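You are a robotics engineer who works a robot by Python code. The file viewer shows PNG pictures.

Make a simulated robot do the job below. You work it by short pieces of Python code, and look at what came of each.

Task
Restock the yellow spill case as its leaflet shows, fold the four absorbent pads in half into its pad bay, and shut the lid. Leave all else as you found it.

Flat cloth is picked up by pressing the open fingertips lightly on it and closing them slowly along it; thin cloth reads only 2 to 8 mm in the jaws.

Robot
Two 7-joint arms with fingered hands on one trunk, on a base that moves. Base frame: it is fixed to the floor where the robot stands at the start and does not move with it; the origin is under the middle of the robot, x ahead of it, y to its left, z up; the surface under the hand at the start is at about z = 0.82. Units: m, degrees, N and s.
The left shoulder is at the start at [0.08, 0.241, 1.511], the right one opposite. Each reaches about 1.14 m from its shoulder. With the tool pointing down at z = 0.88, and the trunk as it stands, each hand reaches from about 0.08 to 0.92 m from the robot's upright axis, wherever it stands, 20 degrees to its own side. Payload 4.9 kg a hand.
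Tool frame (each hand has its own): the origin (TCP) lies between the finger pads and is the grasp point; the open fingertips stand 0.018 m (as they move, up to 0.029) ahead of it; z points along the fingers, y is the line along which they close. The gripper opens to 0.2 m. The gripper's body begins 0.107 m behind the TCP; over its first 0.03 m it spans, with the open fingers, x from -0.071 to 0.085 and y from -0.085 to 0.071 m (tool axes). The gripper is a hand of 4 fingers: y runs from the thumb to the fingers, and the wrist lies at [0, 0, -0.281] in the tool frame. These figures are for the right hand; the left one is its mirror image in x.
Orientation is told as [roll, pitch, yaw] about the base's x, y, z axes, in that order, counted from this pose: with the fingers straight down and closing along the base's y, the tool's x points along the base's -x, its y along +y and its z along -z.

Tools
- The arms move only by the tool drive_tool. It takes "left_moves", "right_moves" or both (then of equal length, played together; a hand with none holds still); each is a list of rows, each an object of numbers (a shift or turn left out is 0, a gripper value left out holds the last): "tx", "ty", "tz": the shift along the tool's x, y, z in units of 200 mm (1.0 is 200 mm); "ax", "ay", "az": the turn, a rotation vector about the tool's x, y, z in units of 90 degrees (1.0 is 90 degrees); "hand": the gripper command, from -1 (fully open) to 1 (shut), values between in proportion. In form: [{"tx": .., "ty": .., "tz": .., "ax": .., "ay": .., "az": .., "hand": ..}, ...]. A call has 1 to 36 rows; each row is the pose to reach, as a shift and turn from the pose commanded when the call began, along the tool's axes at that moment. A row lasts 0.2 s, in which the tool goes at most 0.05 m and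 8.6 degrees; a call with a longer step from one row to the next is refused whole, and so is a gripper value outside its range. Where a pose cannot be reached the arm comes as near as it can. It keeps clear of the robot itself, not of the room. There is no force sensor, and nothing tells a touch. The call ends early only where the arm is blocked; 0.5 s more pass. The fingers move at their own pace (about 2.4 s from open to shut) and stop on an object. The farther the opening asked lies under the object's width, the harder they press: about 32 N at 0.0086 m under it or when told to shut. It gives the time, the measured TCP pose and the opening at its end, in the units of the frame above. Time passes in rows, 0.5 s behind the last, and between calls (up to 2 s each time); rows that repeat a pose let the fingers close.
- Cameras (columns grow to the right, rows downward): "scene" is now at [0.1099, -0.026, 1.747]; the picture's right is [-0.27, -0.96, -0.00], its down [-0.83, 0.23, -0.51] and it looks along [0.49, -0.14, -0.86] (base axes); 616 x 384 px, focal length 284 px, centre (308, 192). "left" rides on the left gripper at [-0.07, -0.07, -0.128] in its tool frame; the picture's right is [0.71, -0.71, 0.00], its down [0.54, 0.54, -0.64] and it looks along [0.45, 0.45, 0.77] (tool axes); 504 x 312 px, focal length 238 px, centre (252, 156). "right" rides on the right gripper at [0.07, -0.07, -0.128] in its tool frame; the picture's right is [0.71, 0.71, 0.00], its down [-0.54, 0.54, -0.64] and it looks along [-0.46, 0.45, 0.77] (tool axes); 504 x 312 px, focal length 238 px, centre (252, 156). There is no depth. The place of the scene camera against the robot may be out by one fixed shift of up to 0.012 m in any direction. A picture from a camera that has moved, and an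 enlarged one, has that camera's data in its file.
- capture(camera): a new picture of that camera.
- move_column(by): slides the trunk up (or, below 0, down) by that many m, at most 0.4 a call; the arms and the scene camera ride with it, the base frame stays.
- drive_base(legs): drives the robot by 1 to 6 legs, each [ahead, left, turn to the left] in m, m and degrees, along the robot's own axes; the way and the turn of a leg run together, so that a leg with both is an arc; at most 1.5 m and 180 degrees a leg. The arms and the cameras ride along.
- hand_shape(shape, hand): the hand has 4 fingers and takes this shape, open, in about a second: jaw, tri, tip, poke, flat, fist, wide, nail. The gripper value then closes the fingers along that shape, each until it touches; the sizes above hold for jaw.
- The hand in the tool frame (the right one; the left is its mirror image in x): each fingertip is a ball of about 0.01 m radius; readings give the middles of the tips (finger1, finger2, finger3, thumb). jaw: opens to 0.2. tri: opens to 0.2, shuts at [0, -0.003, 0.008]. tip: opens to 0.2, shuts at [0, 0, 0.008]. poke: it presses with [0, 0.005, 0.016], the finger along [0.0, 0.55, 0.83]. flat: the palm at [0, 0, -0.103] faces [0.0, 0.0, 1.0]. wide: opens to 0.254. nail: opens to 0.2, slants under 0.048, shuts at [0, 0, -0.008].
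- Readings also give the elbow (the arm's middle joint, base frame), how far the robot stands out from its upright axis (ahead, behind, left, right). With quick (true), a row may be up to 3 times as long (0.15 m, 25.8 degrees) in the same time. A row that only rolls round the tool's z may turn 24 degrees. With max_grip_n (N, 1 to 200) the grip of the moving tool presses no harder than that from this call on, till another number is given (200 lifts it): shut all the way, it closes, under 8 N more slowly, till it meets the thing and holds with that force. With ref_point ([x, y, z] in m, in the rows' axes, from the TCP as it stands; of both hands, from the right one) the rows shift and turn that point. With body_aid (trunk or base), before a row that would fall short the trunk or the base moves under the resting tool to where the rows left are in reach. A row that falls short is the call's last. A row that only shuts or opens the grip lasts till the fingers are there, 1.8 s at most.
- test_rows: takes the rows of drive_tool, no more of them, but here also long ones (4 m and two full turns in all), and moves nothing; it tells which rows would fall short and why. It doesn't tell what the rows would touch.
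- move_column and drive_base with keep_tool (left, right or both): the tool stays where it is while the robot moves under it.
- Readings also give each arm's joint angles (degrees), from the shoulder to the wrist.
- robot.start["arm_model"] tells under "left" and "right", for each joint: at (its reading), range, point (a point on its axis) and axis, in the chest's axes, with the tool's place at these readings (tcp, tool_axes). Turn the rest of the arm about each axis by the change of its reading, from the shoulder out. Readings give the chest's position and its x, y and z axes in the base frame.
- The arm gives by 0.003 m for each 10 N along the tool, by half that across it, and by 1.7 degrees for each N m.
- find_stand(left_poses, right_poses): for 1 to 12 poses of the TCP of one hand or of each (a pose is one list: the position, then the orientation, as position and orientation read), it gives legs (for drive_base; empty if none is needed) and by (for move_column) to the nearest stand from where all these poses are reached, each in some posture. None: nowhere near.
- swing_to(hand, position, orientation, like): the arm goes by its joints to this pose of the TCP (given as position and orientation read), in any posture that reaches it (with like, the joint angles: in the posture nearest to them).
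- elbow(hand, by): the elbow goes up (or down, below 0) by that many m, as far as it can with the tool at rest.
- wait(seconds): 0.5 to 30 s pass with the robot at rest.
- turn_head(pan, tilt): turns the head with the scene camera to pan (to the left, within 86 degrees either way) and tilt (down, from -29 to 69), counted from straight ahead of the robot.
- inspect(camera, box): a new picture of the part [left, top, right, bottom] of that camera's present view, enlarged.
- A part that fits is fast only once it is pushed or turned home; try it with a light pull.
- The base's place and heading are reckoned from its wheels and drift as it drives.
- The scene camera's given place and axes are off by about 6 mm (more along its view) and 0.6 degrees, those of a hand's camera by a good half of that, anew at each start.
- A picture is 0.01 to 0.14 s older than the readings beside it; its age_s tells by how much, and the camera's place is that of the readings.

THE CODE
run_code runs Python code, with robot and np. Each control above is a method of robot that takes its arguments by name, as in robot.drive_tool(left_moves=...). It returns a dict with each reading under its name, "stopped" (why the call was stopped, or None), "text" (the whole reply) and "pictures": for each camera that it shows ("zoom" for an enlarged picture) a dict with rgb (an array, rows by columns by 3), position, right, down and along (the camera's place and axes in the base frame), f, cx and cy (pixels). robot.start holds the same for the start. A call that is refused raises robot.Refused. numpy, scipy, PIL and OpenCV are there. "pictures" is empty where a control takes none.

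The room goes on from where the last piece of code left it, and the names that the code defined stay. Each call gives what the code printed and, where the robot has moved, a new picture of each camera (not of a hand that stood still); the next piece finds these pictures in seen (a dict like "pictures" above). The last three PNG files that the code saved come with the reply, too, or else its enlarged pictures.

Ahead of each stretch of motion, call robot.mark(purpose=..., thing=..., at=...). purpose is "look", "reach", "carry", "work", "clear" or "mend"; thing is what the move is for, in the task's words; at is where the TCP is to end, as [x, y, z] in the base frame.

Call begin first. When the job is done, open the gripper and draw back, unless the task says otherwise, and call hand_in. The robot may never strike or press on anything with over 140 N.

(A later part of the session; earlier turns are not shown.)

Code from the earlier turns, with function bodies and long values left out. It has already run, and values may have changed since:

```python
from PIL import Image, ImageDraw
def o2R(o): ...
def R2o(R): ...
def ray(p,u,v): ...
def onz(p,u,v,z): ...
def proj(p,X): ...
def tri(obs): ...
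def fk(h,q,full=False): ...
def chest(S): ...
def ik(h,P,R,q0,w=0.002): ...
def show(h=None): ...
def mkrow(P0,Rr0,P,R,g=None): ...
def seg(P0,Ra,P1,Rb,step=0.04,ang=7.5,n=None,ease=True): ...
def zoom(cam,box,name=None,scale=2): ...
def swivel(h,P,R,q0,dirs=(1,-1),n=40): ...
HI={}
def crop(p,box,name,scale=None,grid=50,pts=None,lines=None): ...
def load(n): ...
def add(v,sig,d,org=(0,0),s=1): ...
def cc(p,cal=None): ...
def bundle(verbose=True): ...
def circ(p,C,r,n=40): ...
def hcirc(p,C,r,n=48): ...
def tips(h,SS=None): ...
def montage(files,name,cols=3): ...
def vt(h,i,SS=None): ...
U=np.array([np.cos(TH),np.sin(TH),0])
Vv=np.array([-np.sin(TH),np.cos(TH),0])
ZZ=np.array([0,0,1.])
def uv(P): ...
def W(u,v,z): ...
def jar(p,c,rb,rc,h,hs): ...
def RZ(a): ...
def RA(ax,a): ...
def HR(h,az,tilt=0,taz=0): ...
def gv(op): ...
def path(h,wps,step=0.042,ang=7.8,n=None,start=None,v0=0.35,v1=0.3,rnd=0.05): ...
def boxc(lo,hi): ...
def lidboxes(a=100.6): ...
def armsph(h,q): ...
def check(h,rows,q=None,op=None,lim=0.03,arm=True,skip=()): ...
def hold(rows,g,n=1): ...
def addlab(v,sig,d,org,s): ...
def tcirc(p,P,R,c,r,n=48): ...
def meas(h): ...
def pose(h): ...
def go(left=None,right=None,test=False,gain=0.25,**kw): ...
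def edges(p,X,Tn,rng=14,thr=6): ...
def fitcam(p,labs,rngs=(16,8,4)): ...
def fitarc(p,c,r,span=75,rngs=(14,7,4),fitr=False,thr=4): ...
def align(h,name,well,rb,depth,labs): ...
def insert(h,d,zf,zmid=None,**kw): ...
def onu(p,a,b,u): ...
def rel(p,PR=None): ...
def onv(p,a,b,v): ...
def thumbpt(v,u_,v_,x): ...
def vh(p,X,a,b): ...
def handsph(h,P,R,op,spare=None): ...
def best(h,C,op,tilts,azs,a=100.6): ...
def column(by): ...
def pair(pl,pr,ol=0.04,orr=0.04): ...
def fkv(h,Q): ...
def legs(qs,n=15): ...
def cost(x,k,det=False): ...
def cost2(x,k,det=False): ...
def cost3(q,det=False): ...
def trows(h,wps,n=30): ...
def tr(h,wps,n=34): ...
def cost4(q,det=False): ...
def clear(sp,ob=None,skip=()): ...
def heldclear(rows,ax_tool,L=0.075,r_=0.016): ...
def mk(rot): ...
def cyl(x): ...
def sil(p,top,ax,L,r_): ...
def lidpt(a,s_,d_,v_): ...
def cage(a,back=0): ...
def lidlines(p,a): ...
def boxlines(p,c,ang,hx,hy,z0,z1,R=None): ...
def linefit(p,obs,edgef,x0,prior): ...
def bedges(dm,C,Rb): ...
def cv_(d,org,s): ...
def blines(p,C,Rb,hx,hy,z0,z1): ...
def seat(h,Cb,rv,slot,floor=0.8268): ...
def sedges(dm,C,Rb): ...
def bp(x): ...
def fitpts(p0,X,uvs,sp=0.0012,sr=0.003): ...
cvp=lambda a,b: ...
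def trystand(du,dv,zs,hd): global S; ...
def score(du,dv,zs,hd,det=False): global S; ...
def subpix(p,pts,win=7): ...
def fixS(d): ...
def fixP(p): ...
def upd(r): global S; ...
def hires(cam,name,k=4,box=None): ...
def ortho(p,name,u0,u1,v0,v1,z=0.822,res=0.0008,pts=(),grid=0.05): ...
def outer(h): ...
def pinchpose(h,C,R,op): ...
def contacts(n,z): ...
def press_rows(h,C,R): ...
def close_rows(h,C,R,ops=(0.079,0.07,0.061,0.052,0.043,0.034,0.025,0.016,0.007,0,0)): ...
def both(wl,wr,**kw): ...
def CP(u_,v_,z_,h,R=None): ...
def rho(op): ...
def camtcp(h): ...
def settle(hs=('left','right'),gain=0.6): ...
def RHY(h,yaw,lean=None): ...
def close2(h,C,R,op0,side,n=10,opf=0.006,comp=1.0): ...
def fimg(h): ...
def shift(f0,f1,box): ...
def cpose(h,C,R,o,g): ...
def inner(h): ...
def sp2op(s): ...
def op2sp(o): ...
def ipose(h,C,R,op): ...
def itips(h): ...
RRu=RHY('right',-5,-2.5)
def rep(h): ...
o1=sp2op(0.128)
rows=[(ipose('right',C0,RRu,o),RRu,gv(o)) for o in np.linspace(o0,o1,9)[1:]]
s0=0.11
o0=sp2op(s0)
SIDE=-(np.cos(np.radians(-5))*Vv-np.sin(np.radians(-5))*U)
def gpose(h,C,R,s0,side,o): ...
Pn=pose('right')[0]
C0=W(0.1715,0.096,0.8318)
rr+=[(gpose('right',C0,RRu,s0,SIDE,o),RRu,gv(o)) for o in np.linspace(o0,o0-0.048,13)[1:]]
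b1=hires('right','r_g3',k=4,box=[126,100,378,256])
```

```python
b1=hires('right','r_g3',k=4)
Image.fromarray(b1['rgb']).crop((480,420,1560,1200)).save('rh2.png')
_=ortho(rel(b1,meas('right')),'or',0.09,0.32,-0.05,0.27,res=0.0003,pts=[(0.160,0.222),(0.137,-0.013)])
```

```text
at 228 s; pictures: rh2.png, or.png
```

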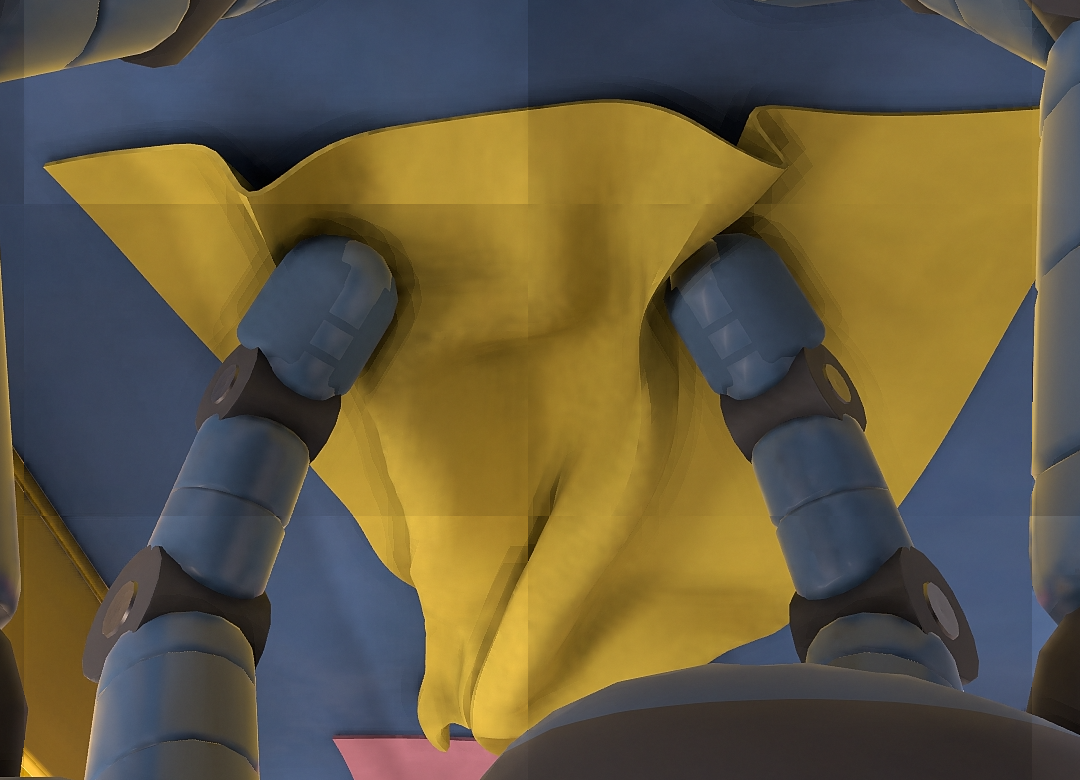

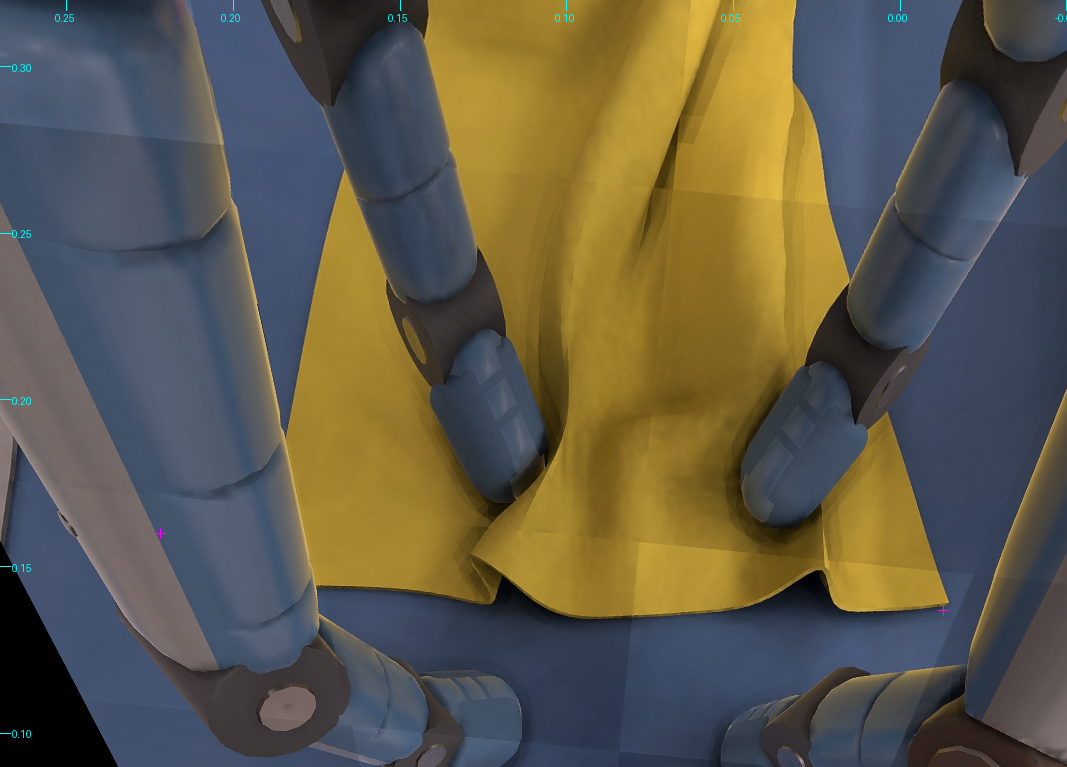

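```python
oa=o0-0.048;ob=oa-0.04
rr=[(gpose('right',C0,RRu,s0,SIDE,o),RRu,gv(o)) for o in np.linspace(oa,ob,11)[1:]]
r=go(right=rr,gain=0);print('asked',ob);rep('right')
b1=hires('right','r_g4',k=4)
Image.fromarray(b1['rgb']).crop((480,320,1560,1100)).save('rh2.png')
a1=hires('left','l_g4',k=2);Image.fromarray(a1['rgb']).save('lh.png')
```

```text
right 10 rows; at uv [0.1447 0.0664 0.8406] err mm [-0.6 -0.6 -0.2] deg [-0.1 -0.2 -0.2] open 0.0496 q [26.4, 55.8, -122.0, 114.3, 47.5, -80.9, 34.2] elbow uv [ 0.017 -0.308  1.22 ] t 231.0
["right joints allow a turn about the tool's z of: [180.0, -230.0]"]
asked 0.04856388372306802
right open 0.0496 [[0.0326, 0.0003, 0.0087], [0.0014, 0.0344, 0.0074], [-0.0342, -0.0006, 0.0073], [-0.0007, -0.0329, 0.0083]] 
  inner [array([0.17  , 0.0896, 0.8322]), array([0.1659, 0.0398, 0.8324])] cam-cmd [ 0.2 -0.5  1.3]
at 231 s; pictures: scene, right, rh2.png, lh.png
```

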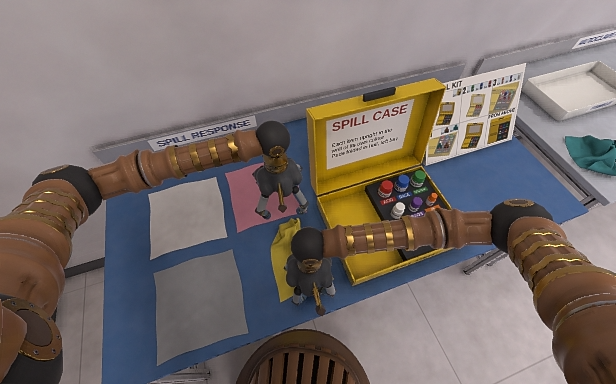

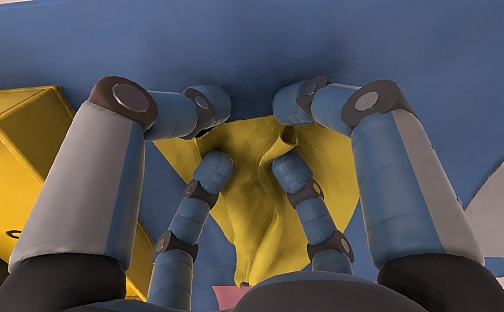

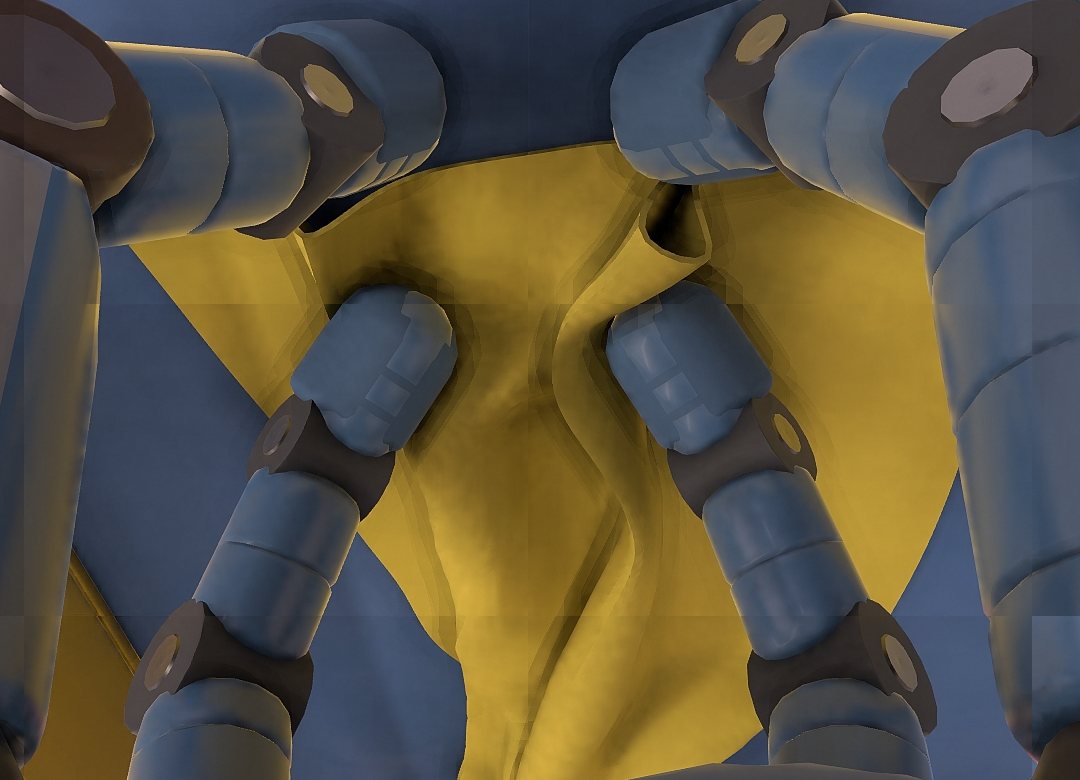

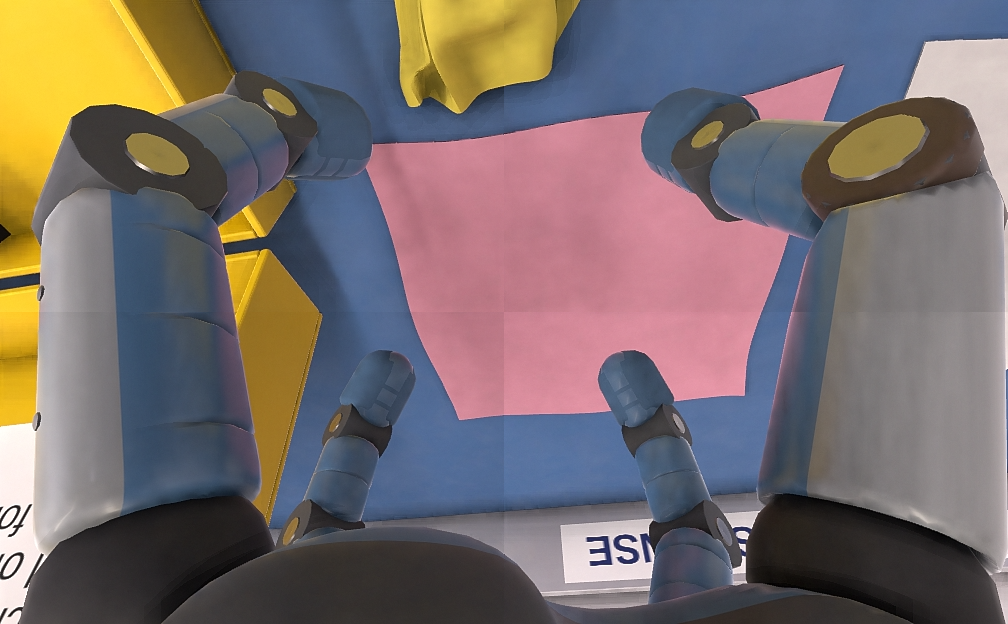

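```python
oc=0.010
rr=[(gpose('right',C0,RRu,s0,SIDE,o),RRu,gv(o)) for o in np.linspace(ob,oc,11)[1:]]
rr+=[(rr[-1][0],RRu,1.0)]
r=go(right=rr,gain=0);rep('right')
b1=hires('right','r_g5',k=4)
Image.fromarray(b1['rgb']).crop((480,320,1560,1100)).save('rh2.png')
zoom('right',[200,100,310,190],'z2',scale=2)
```

```text
right 11 rows; at uv [0.1587 0.0526 0.8404] err mm [1.  0.3 0.2] deg [-0.1 -0.1 -0.2] open 0.0205 q [27.3, 56.7, -121.4, 113.1, 48.7, -80.0, 32.0] elbow uv [ 0.015 -0.318  1.231] t 233.8
["right joints allow a turn about the tool's z of: [190.0, -230.0]"]
right open 0.0205 [[0.0149, 0.0004, 0.0056], [-0.001, 0.0181, 0.0063], [-0.0172, -0.0002, 0.006], [0.0004, -0.017, 0.0064]] 
  inner [array([0.173 , 0.0634, 0.8335]), array([0.1693, 0.0393, 0.8339])] cam-cmd [-0.2  0.5  0.7]
at 234 s; pictures: scene, right, rh2.png, z2.png
```

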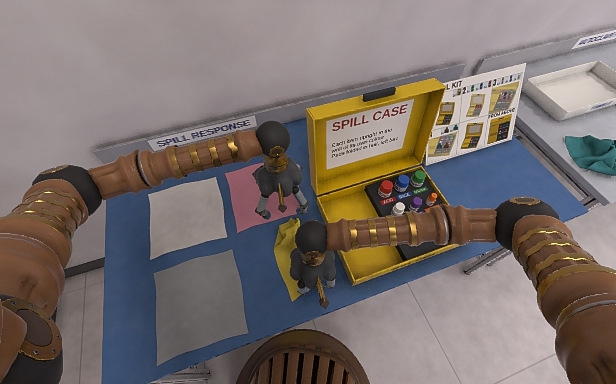

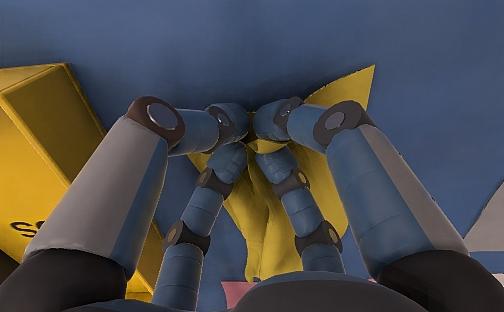

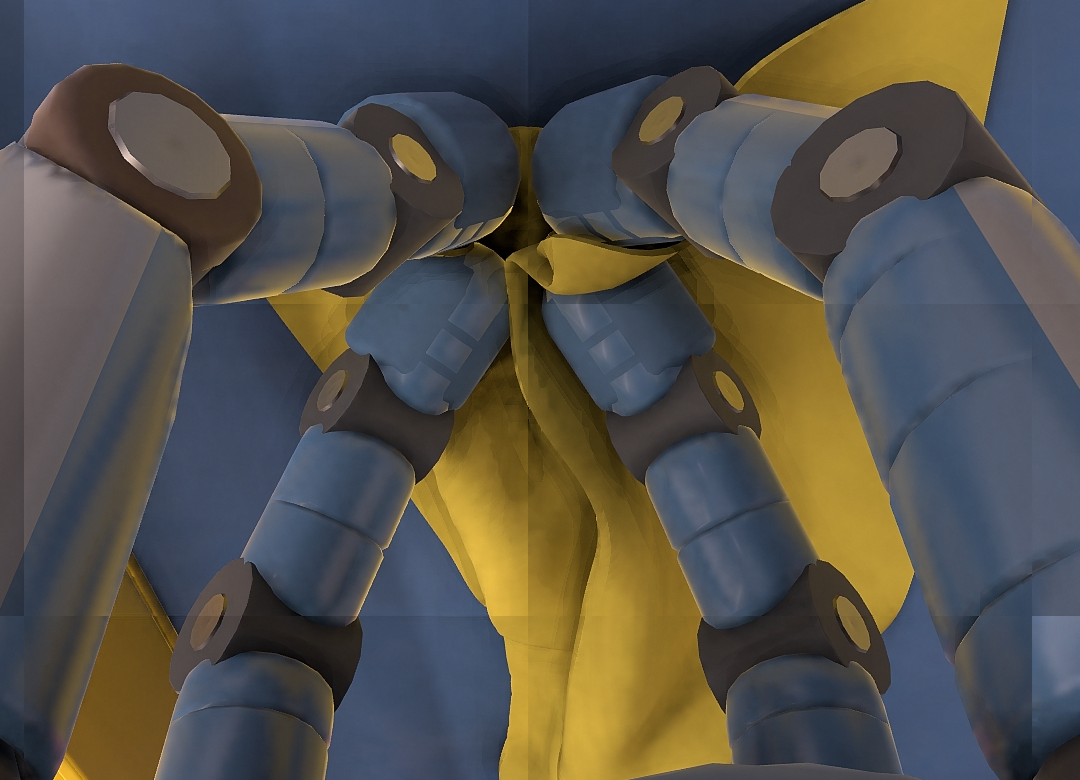

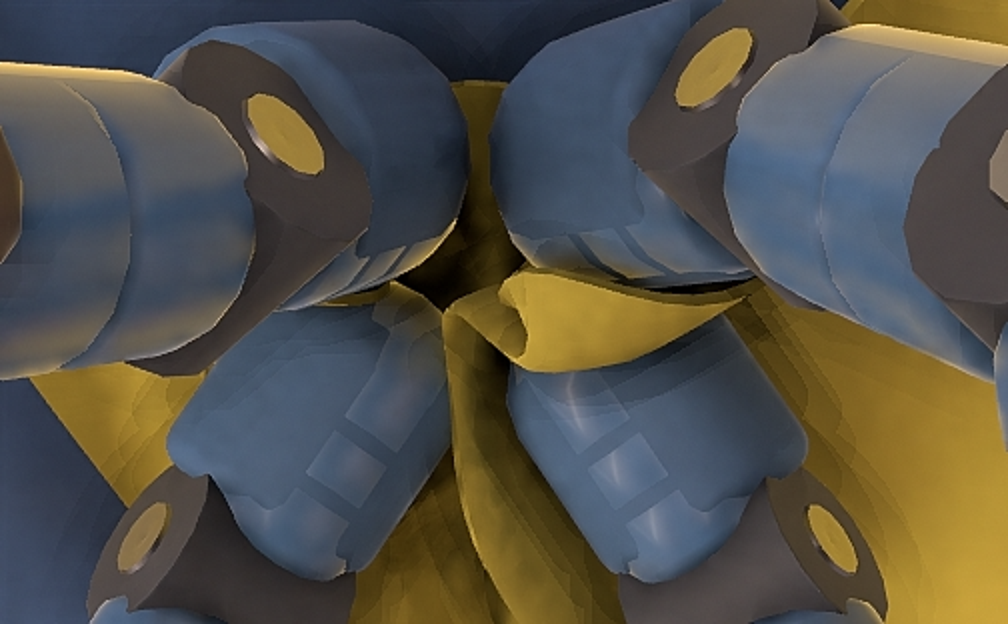

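```python
a1=hires('left','l_h0',k=4)
Image.fromarray(a1['rgb']).crop((600,0,1400,400)).resize((1600,800),Image.BICUBIC).save('lh.png')
s=hires('scene','s_h0',k=6,box=[260,205,330,290])
Image.fromarray(s['rgb']).crop((260*6,205*6,335*6,310*6)).resize((900,1260),Image.BICUBIC).save('sc.png')
_=ortho(rel(a1,meas('left')),'or',0.28,0.42,-0.02,0.18,z=0.83,res=0.0002,grid=0.02)
```

```text
at 234 s; pictures: lh.png, sc.png, or.png
```

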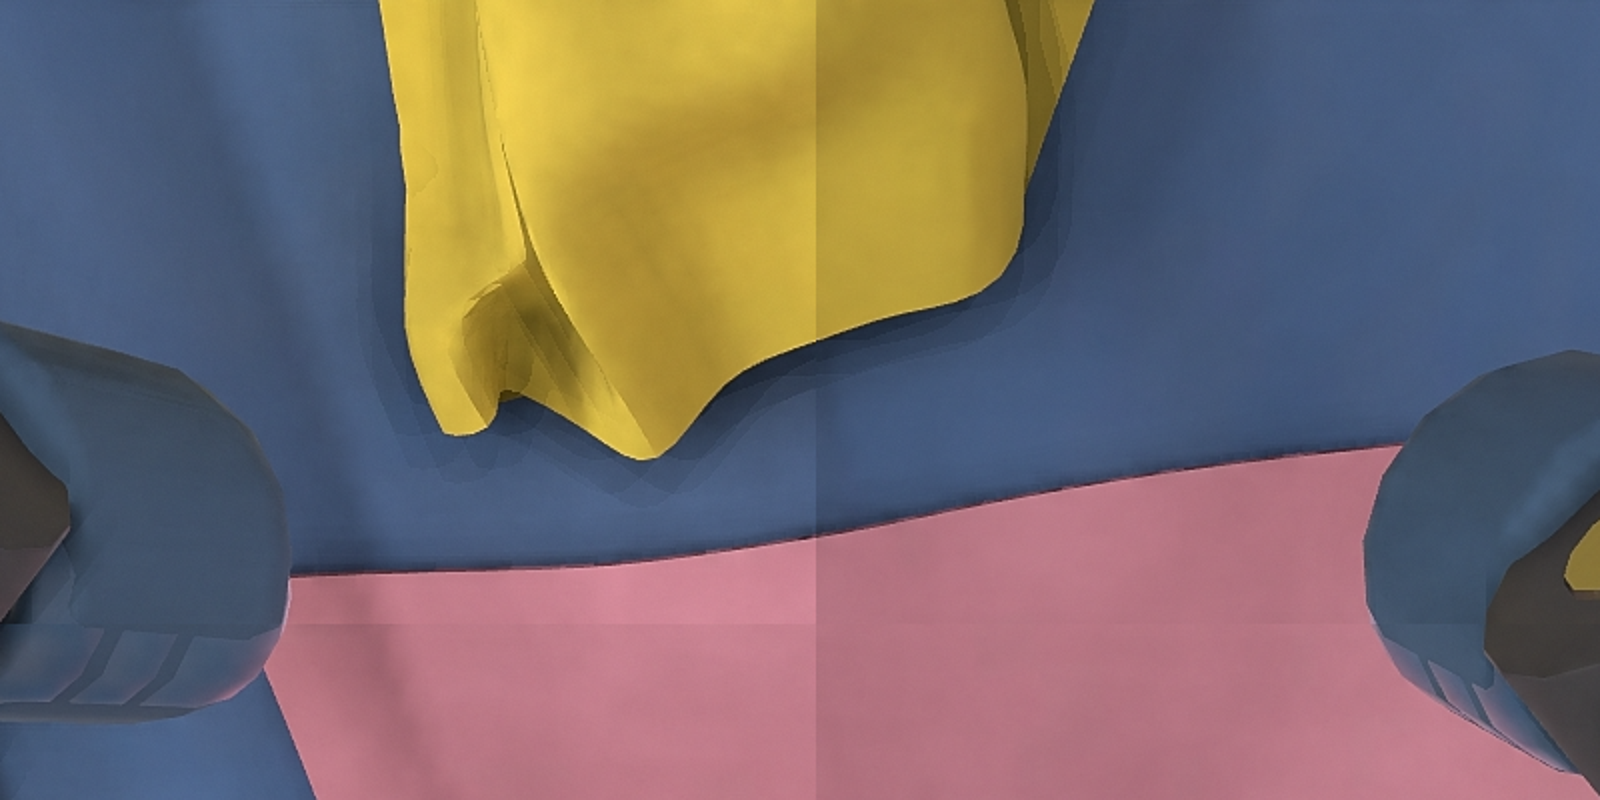

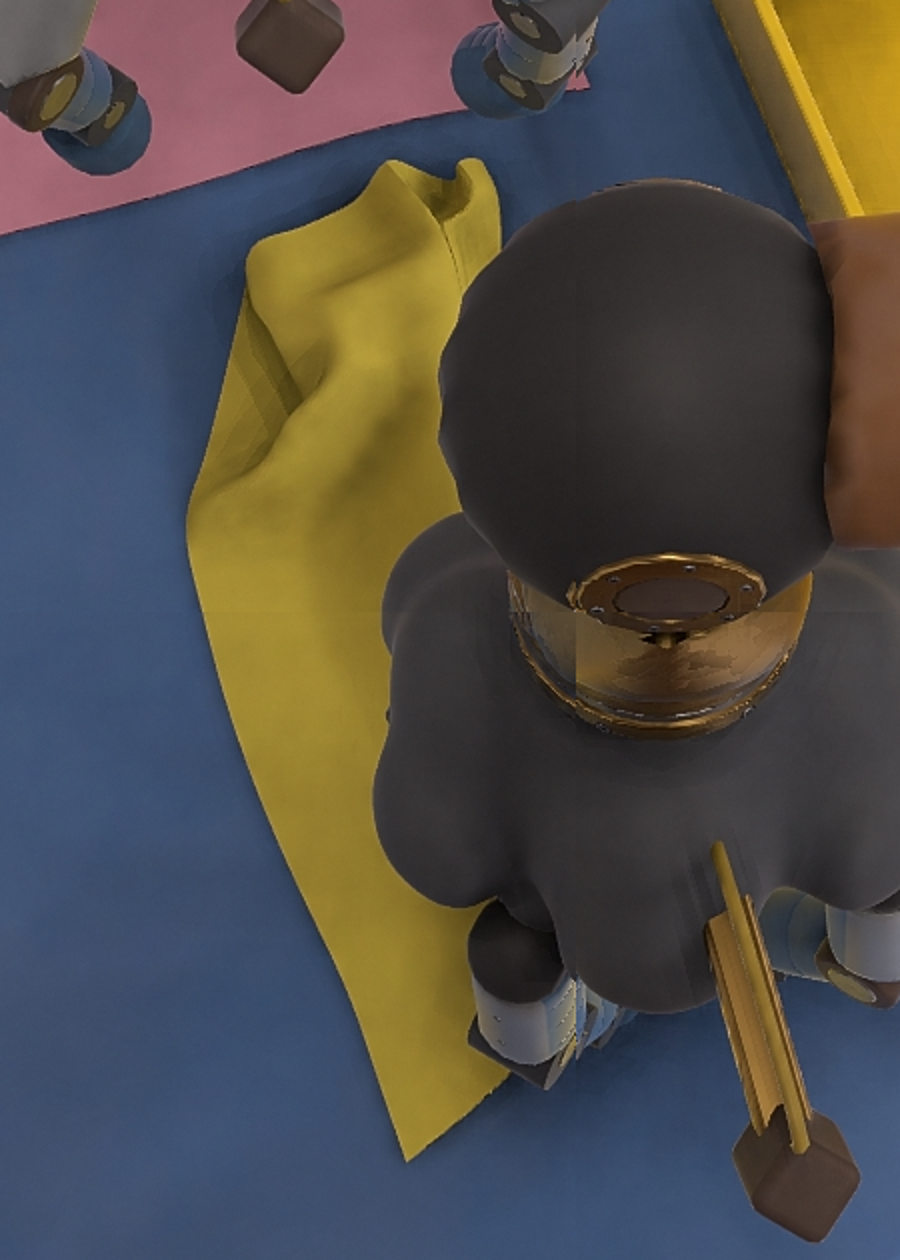

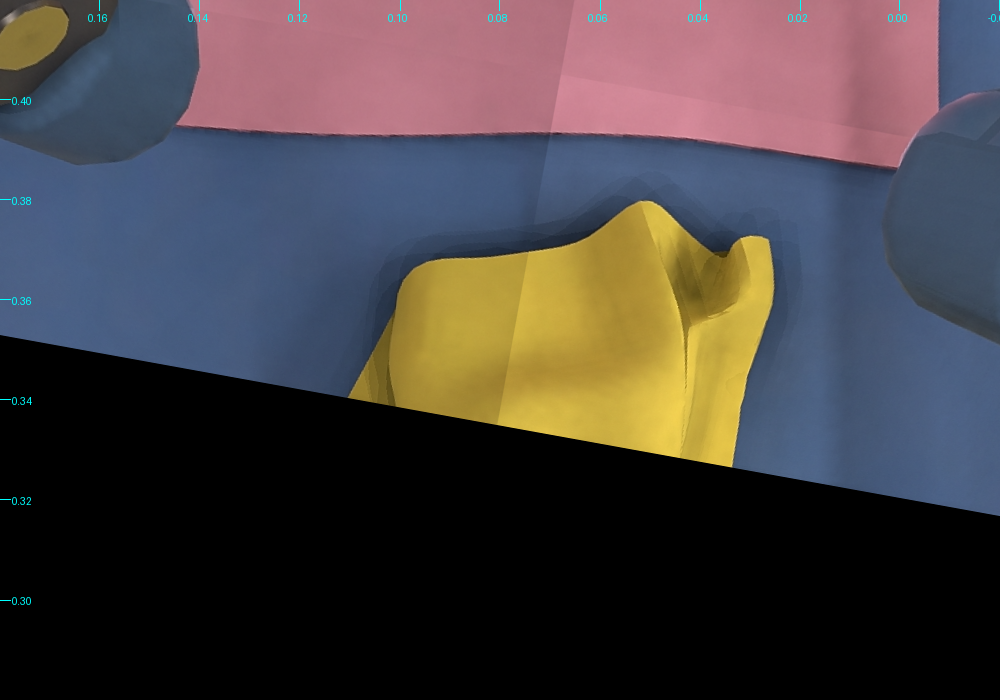

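```python
RLu=RHY('left',0,-3.5)
sL=0.072;oL=sp2op(sL);CLy=W(0.346,0.052,0.8332);SL=-Vv
Pr,_=meas('right');PIN=itips('right').mean(0);print('right pinch',uv(PIN))
RR2=RHY('right',-5,6);Pr2=PIN+0.012*ZZ-RR2@RRu.T@(PIN-pose('right')[0])
wl=[(ipose('left',CLy+0.05*ZZ,RLu,oL),RLu,gv(oL)),(ipose('left',CLy+0.028*ZZ,RLu,oL),RLu,gv(oL))]
ll,rr=both(wl,[(Pr2,RR2,1.0)],step=0.02,rnd=0.012)
fin=[(gpose('left',CLy,RLu,sL,SL,o),RLu,gv(o)) for o in np.linspace(oL,0.02,6)]
check('left',ll+fin);check('right',rr);pair(ll+fin,rr,0.03,0.02)
pair(fin,[(pose('right')[0],RRu,1)],0.03,0.02)
go(left=ll+fin,right=rr,test=True);print(oL)
```

```text
right pinch [0.1711 0.0513 0.8337]
left 12 rows; close: {'table': (0.003, 6)} ik err 0.0 q [  44.   49. -106.  100.   43.  -85.   48.] elbow [0.33 0.44 1.19]
right 6 rows; close: {'table': (0.003, 0)} ik err 0.0 q [  30.   57. -126.  119.   38.  -79.   37.] elbow [ 0.   -0.33  1.23]
arms apart (0.035, 11)
arms apart (0.015, 5)
12 rows: every row is in reach
left fingertips at the last pose, as now bent (base frame): [[0.307, 0.028, 0.831], [0.404, 0.043, 0.838], [0.388, 0.141, 0.837], [0.292, 0.124, 0.831]]
right fingertips at the last pose, as now bent (base frame): [[0.134, 0.084, 0.843], [0.156, 0.088, 0.845], [0.158, 0.064, 0.845], [0.134, 0.062, 0.842]]
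0.08282363298237178
at 234 s; pictures: scene
```

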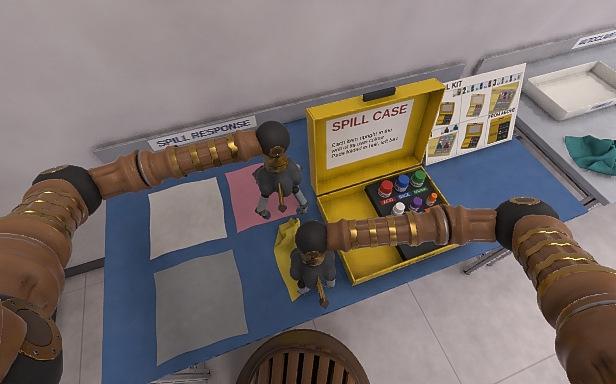

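```python
robot.mark(purpose='mend',thing='yellow absorbent pad',at=[float(x) for x in ipose('left',CLy,RLu,oL)])
r=go(left=ll,right=rr,gain=0)
settle()
rep('left');rep('right')
a=hires('left','l_h1',k=2);b=hires('right','r_h1',k=2)
Image.fromarray(np.vstack([a['rgb'],b['rgb']])).save('hands.png')
```

```text
left 6 rows; at uv [0.3809 0.0503 0.8699] err mm [-0.5 -1.7 -1.5] deg [-0.   0.1 -0.1] open 0.081 q [47.3, 51.6, -105.7, 104.3, 45.5, -87.0, 46.3] elbow uv [0.336 0.466 1.203] t 235.4
right 6 rows; at uv [0.1568 0.0513 0.8503] err mm [-0.2 -1.1  0.1] deg [-0.2  0.2 -0.2] open 0.0205 q [29.0, 57.4, -125.4, 118.8, 38.1, -79.7, 38.2] elbow uv [ 0.007 -0.328  1.231] t 235.4
["left joints allow a turn about the tool's z of: [250.0, -160.0]", "right joints allow a turn about the tool's z of: [180.0, -250.0]"]
left cam-cmd [-0.8 -2.4 -0.9] read-cmd [-0.5 -1.7 -1.5]
right cam-cmd [ 0.3 -0.9  0.9] read-cmd [-0.2 -1.1  0.1]
left open 0.081 [[-0.0509, -0.0002, 0.0082], [-0.0001, 0.0501, 0.0079], [0.0498, -0.0007, 0.0084], [0.0, -0.0498, 0.0073]] 
  inner [array([0.3453, 0.0145, 0.8596]), array([0.3462, 0.0856, 0.8605])] cam-cmd [-0.4 -1.2 -0.2]
right open 0.0205 [[0.0149, 0.0004, 0.0056], [-0.001, 0.0181, 0.0063], [-0.0172, -0.0002, 0.006], [0.0004, -0.017, 0.0064]] 
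  inner [array([0.1719, 0.0621, 0.8454]), array([0.1682, 0.0379, 0.8456])] cam-cmd [ 0.3 -0.3  0.6]
at 235 s; pictures: scene, right, left, hands.png
```

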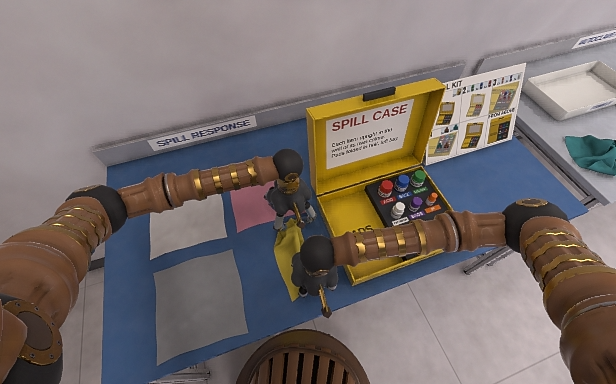

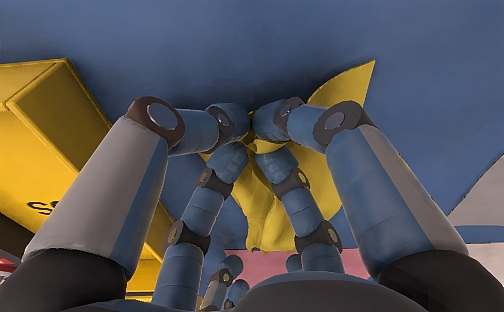

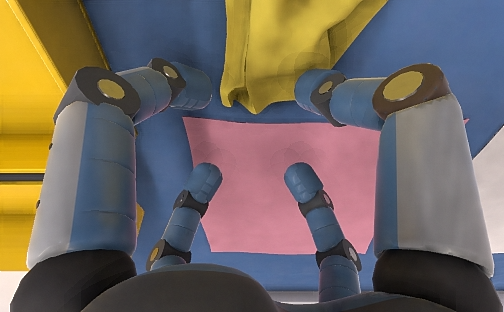

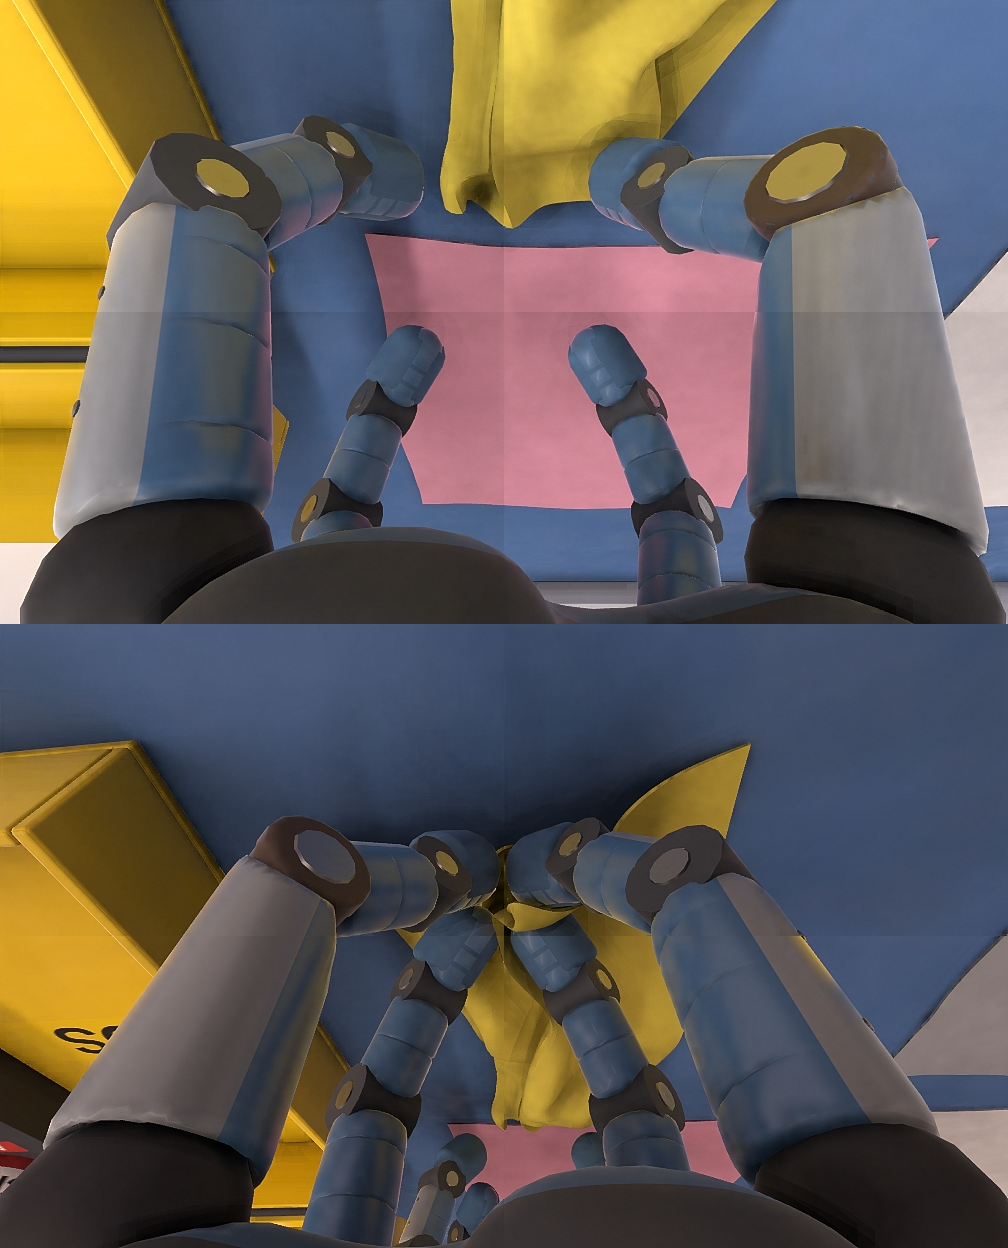

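```python
CLy=W(0.342,0.052,0.8335)
robot.mark(purpose='mend',thing='yellow absorbent pad',at=[float(x) for x in gpose('left',CLy,RLu,sL,SL,0.02)])
ll=path('left',[(ipose('left',CLy,RLu,oL),RLu,gv(oL))],step=0.01)
ll+=[(gpose('left',CLy,RLu,sL,SL,o),RLu,gv(o)) for o in np.linspace(oL,0.047,10)[1:]]
r=go(left=ll,gain=0);rep('left')
a=hires('left','l_h2',k=4);b=hires('right','r_h2',k=4)
Image.fromarray(a['rgb']).crop((480,0,1560,780)).save('lh.png')
Image.fromarray(b['rgb']).crop((700,700,1400,1200)).resize((1400,1000),Image.BICUBIC).save('rh.png')
```

```text
left 14 rows; at uv [0.3637 0.0406 0.8441] err mm [-1.1  1.3  1.2] deg [-0.   0.1 -0.1] open 0.0492 q [45.8, 49.6, -107.4, 102.0, 43.2, -85.1, 47.3] elbow uv [0.328 0.451 1.192] t 238.7
["left joints allow a turn about the tool's z of: [250.0, -160.0]"]
left open 0.0492 [[-0.0328, 0.0001, 0.0082], [0.0, 0.0339, 0.0075], [0.0324, 0.0, 0.0077], [-0.0001, -0.0324, 0.0087]] 
  inner [array([0.3411, 0.0173, 0.8345]), array([0.3413, 0.0635, 0.8341])] cam-cmd [-0.6  0.1 -1. ]
at 239 s; pictures: scene, left, lh.png, rh.png
```

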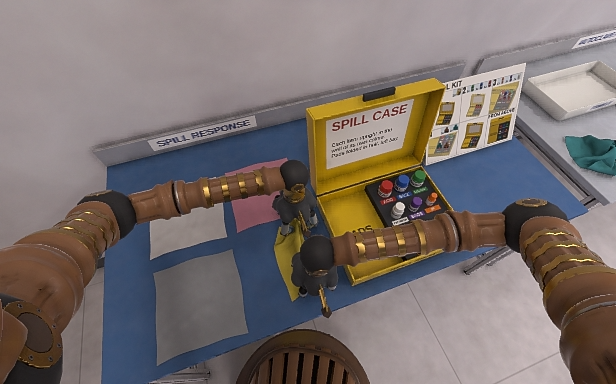

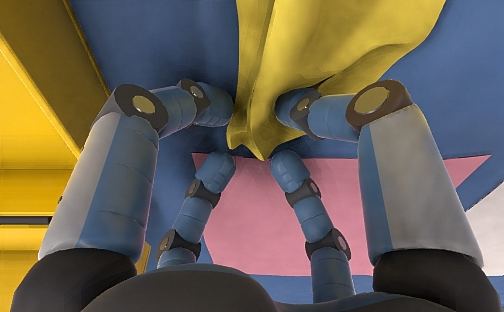

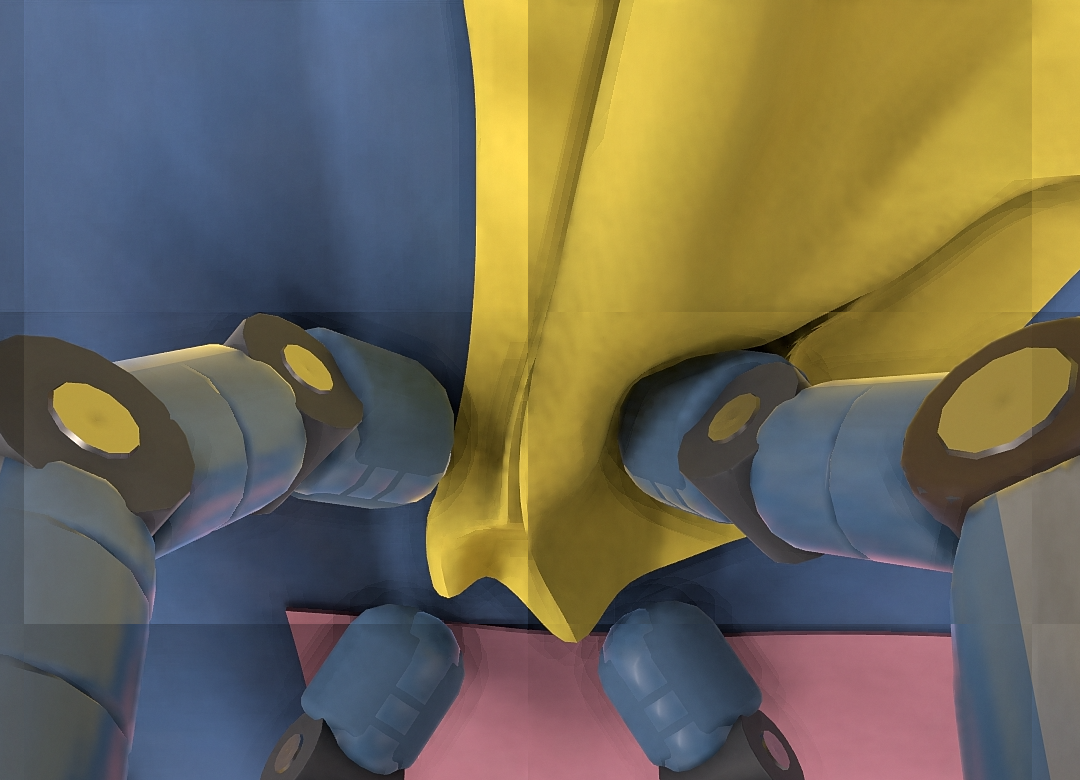

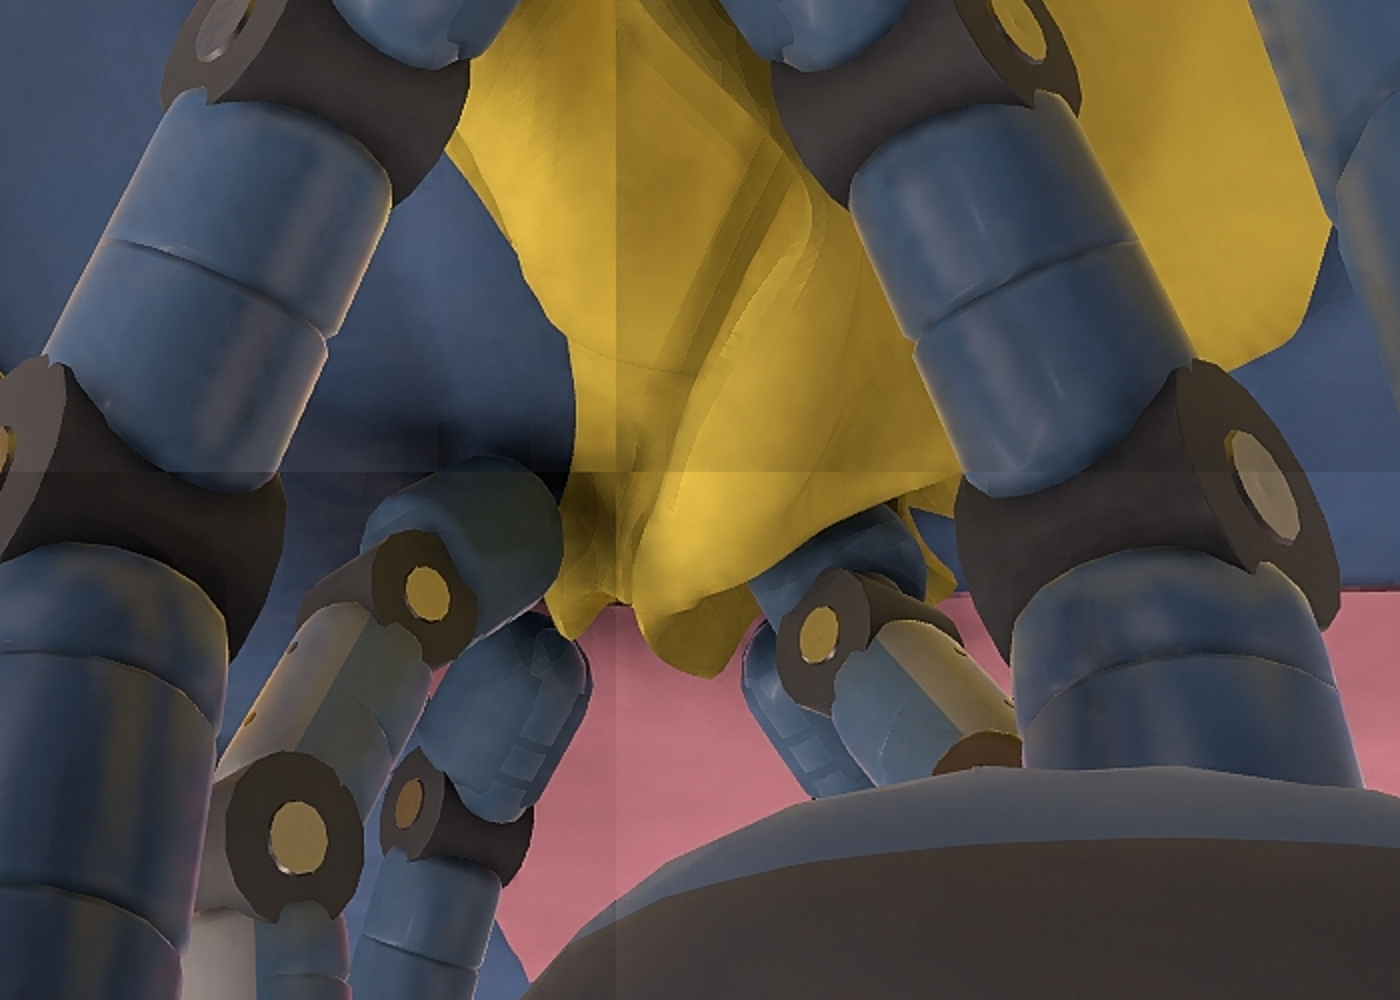

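```python
C_=CLy-0.0012*ZZ
ll=[(gpose('left',C_,RLu,sL,SL,o),RLu,gv(o)) for o in np.linspace(0.047,0.015,9)[1:]]
ll+=[(ll[-1][0],RLu,1.0)]
r=go(left=ll,gain=0);rep('left')
a=hires('left','l_h3',k=4);b=hires('right','r_h3',k=4)
Image.fromarray(a['rgb']).crop((480,0,1560,780)).save('lh.png')
Image.fromarray(b['rgb']).crop((700,700,1400,1200)).resize((1400,1000),Image.BICUBIC).save('rh.png')
```

```text
left 9 rows; at uv [0.3529 0.0282 0.8427] err mm [-0.6  0.2  1.7] deg [-0.   0.1 -0.1] open 0.0342 q [44.1, 48.8, -106.8, 101.7, 42.6, -85.7, 48.5] elbow uv [0.327 0.44  1.184] t 240.7
["left joints allow a turn about the tool's z of: [250.0, -160.0]"]
left open 0.0342 [[-0.0214, 0.0001, 0.0064], [0.0002, 0.0233, 0.006], [0.0221, 0.0, 0.006], [-0.0007, -0.0242, 0.0072]] 
  inner [array([0.3382, 0.0131, 0.8354]), array([0.3357, 0.0449, 0.8345])] cam-cmd [-0.5 -0.3  1.3]
at 241 s; pictures: scene, left, lh.png, rh.png
```

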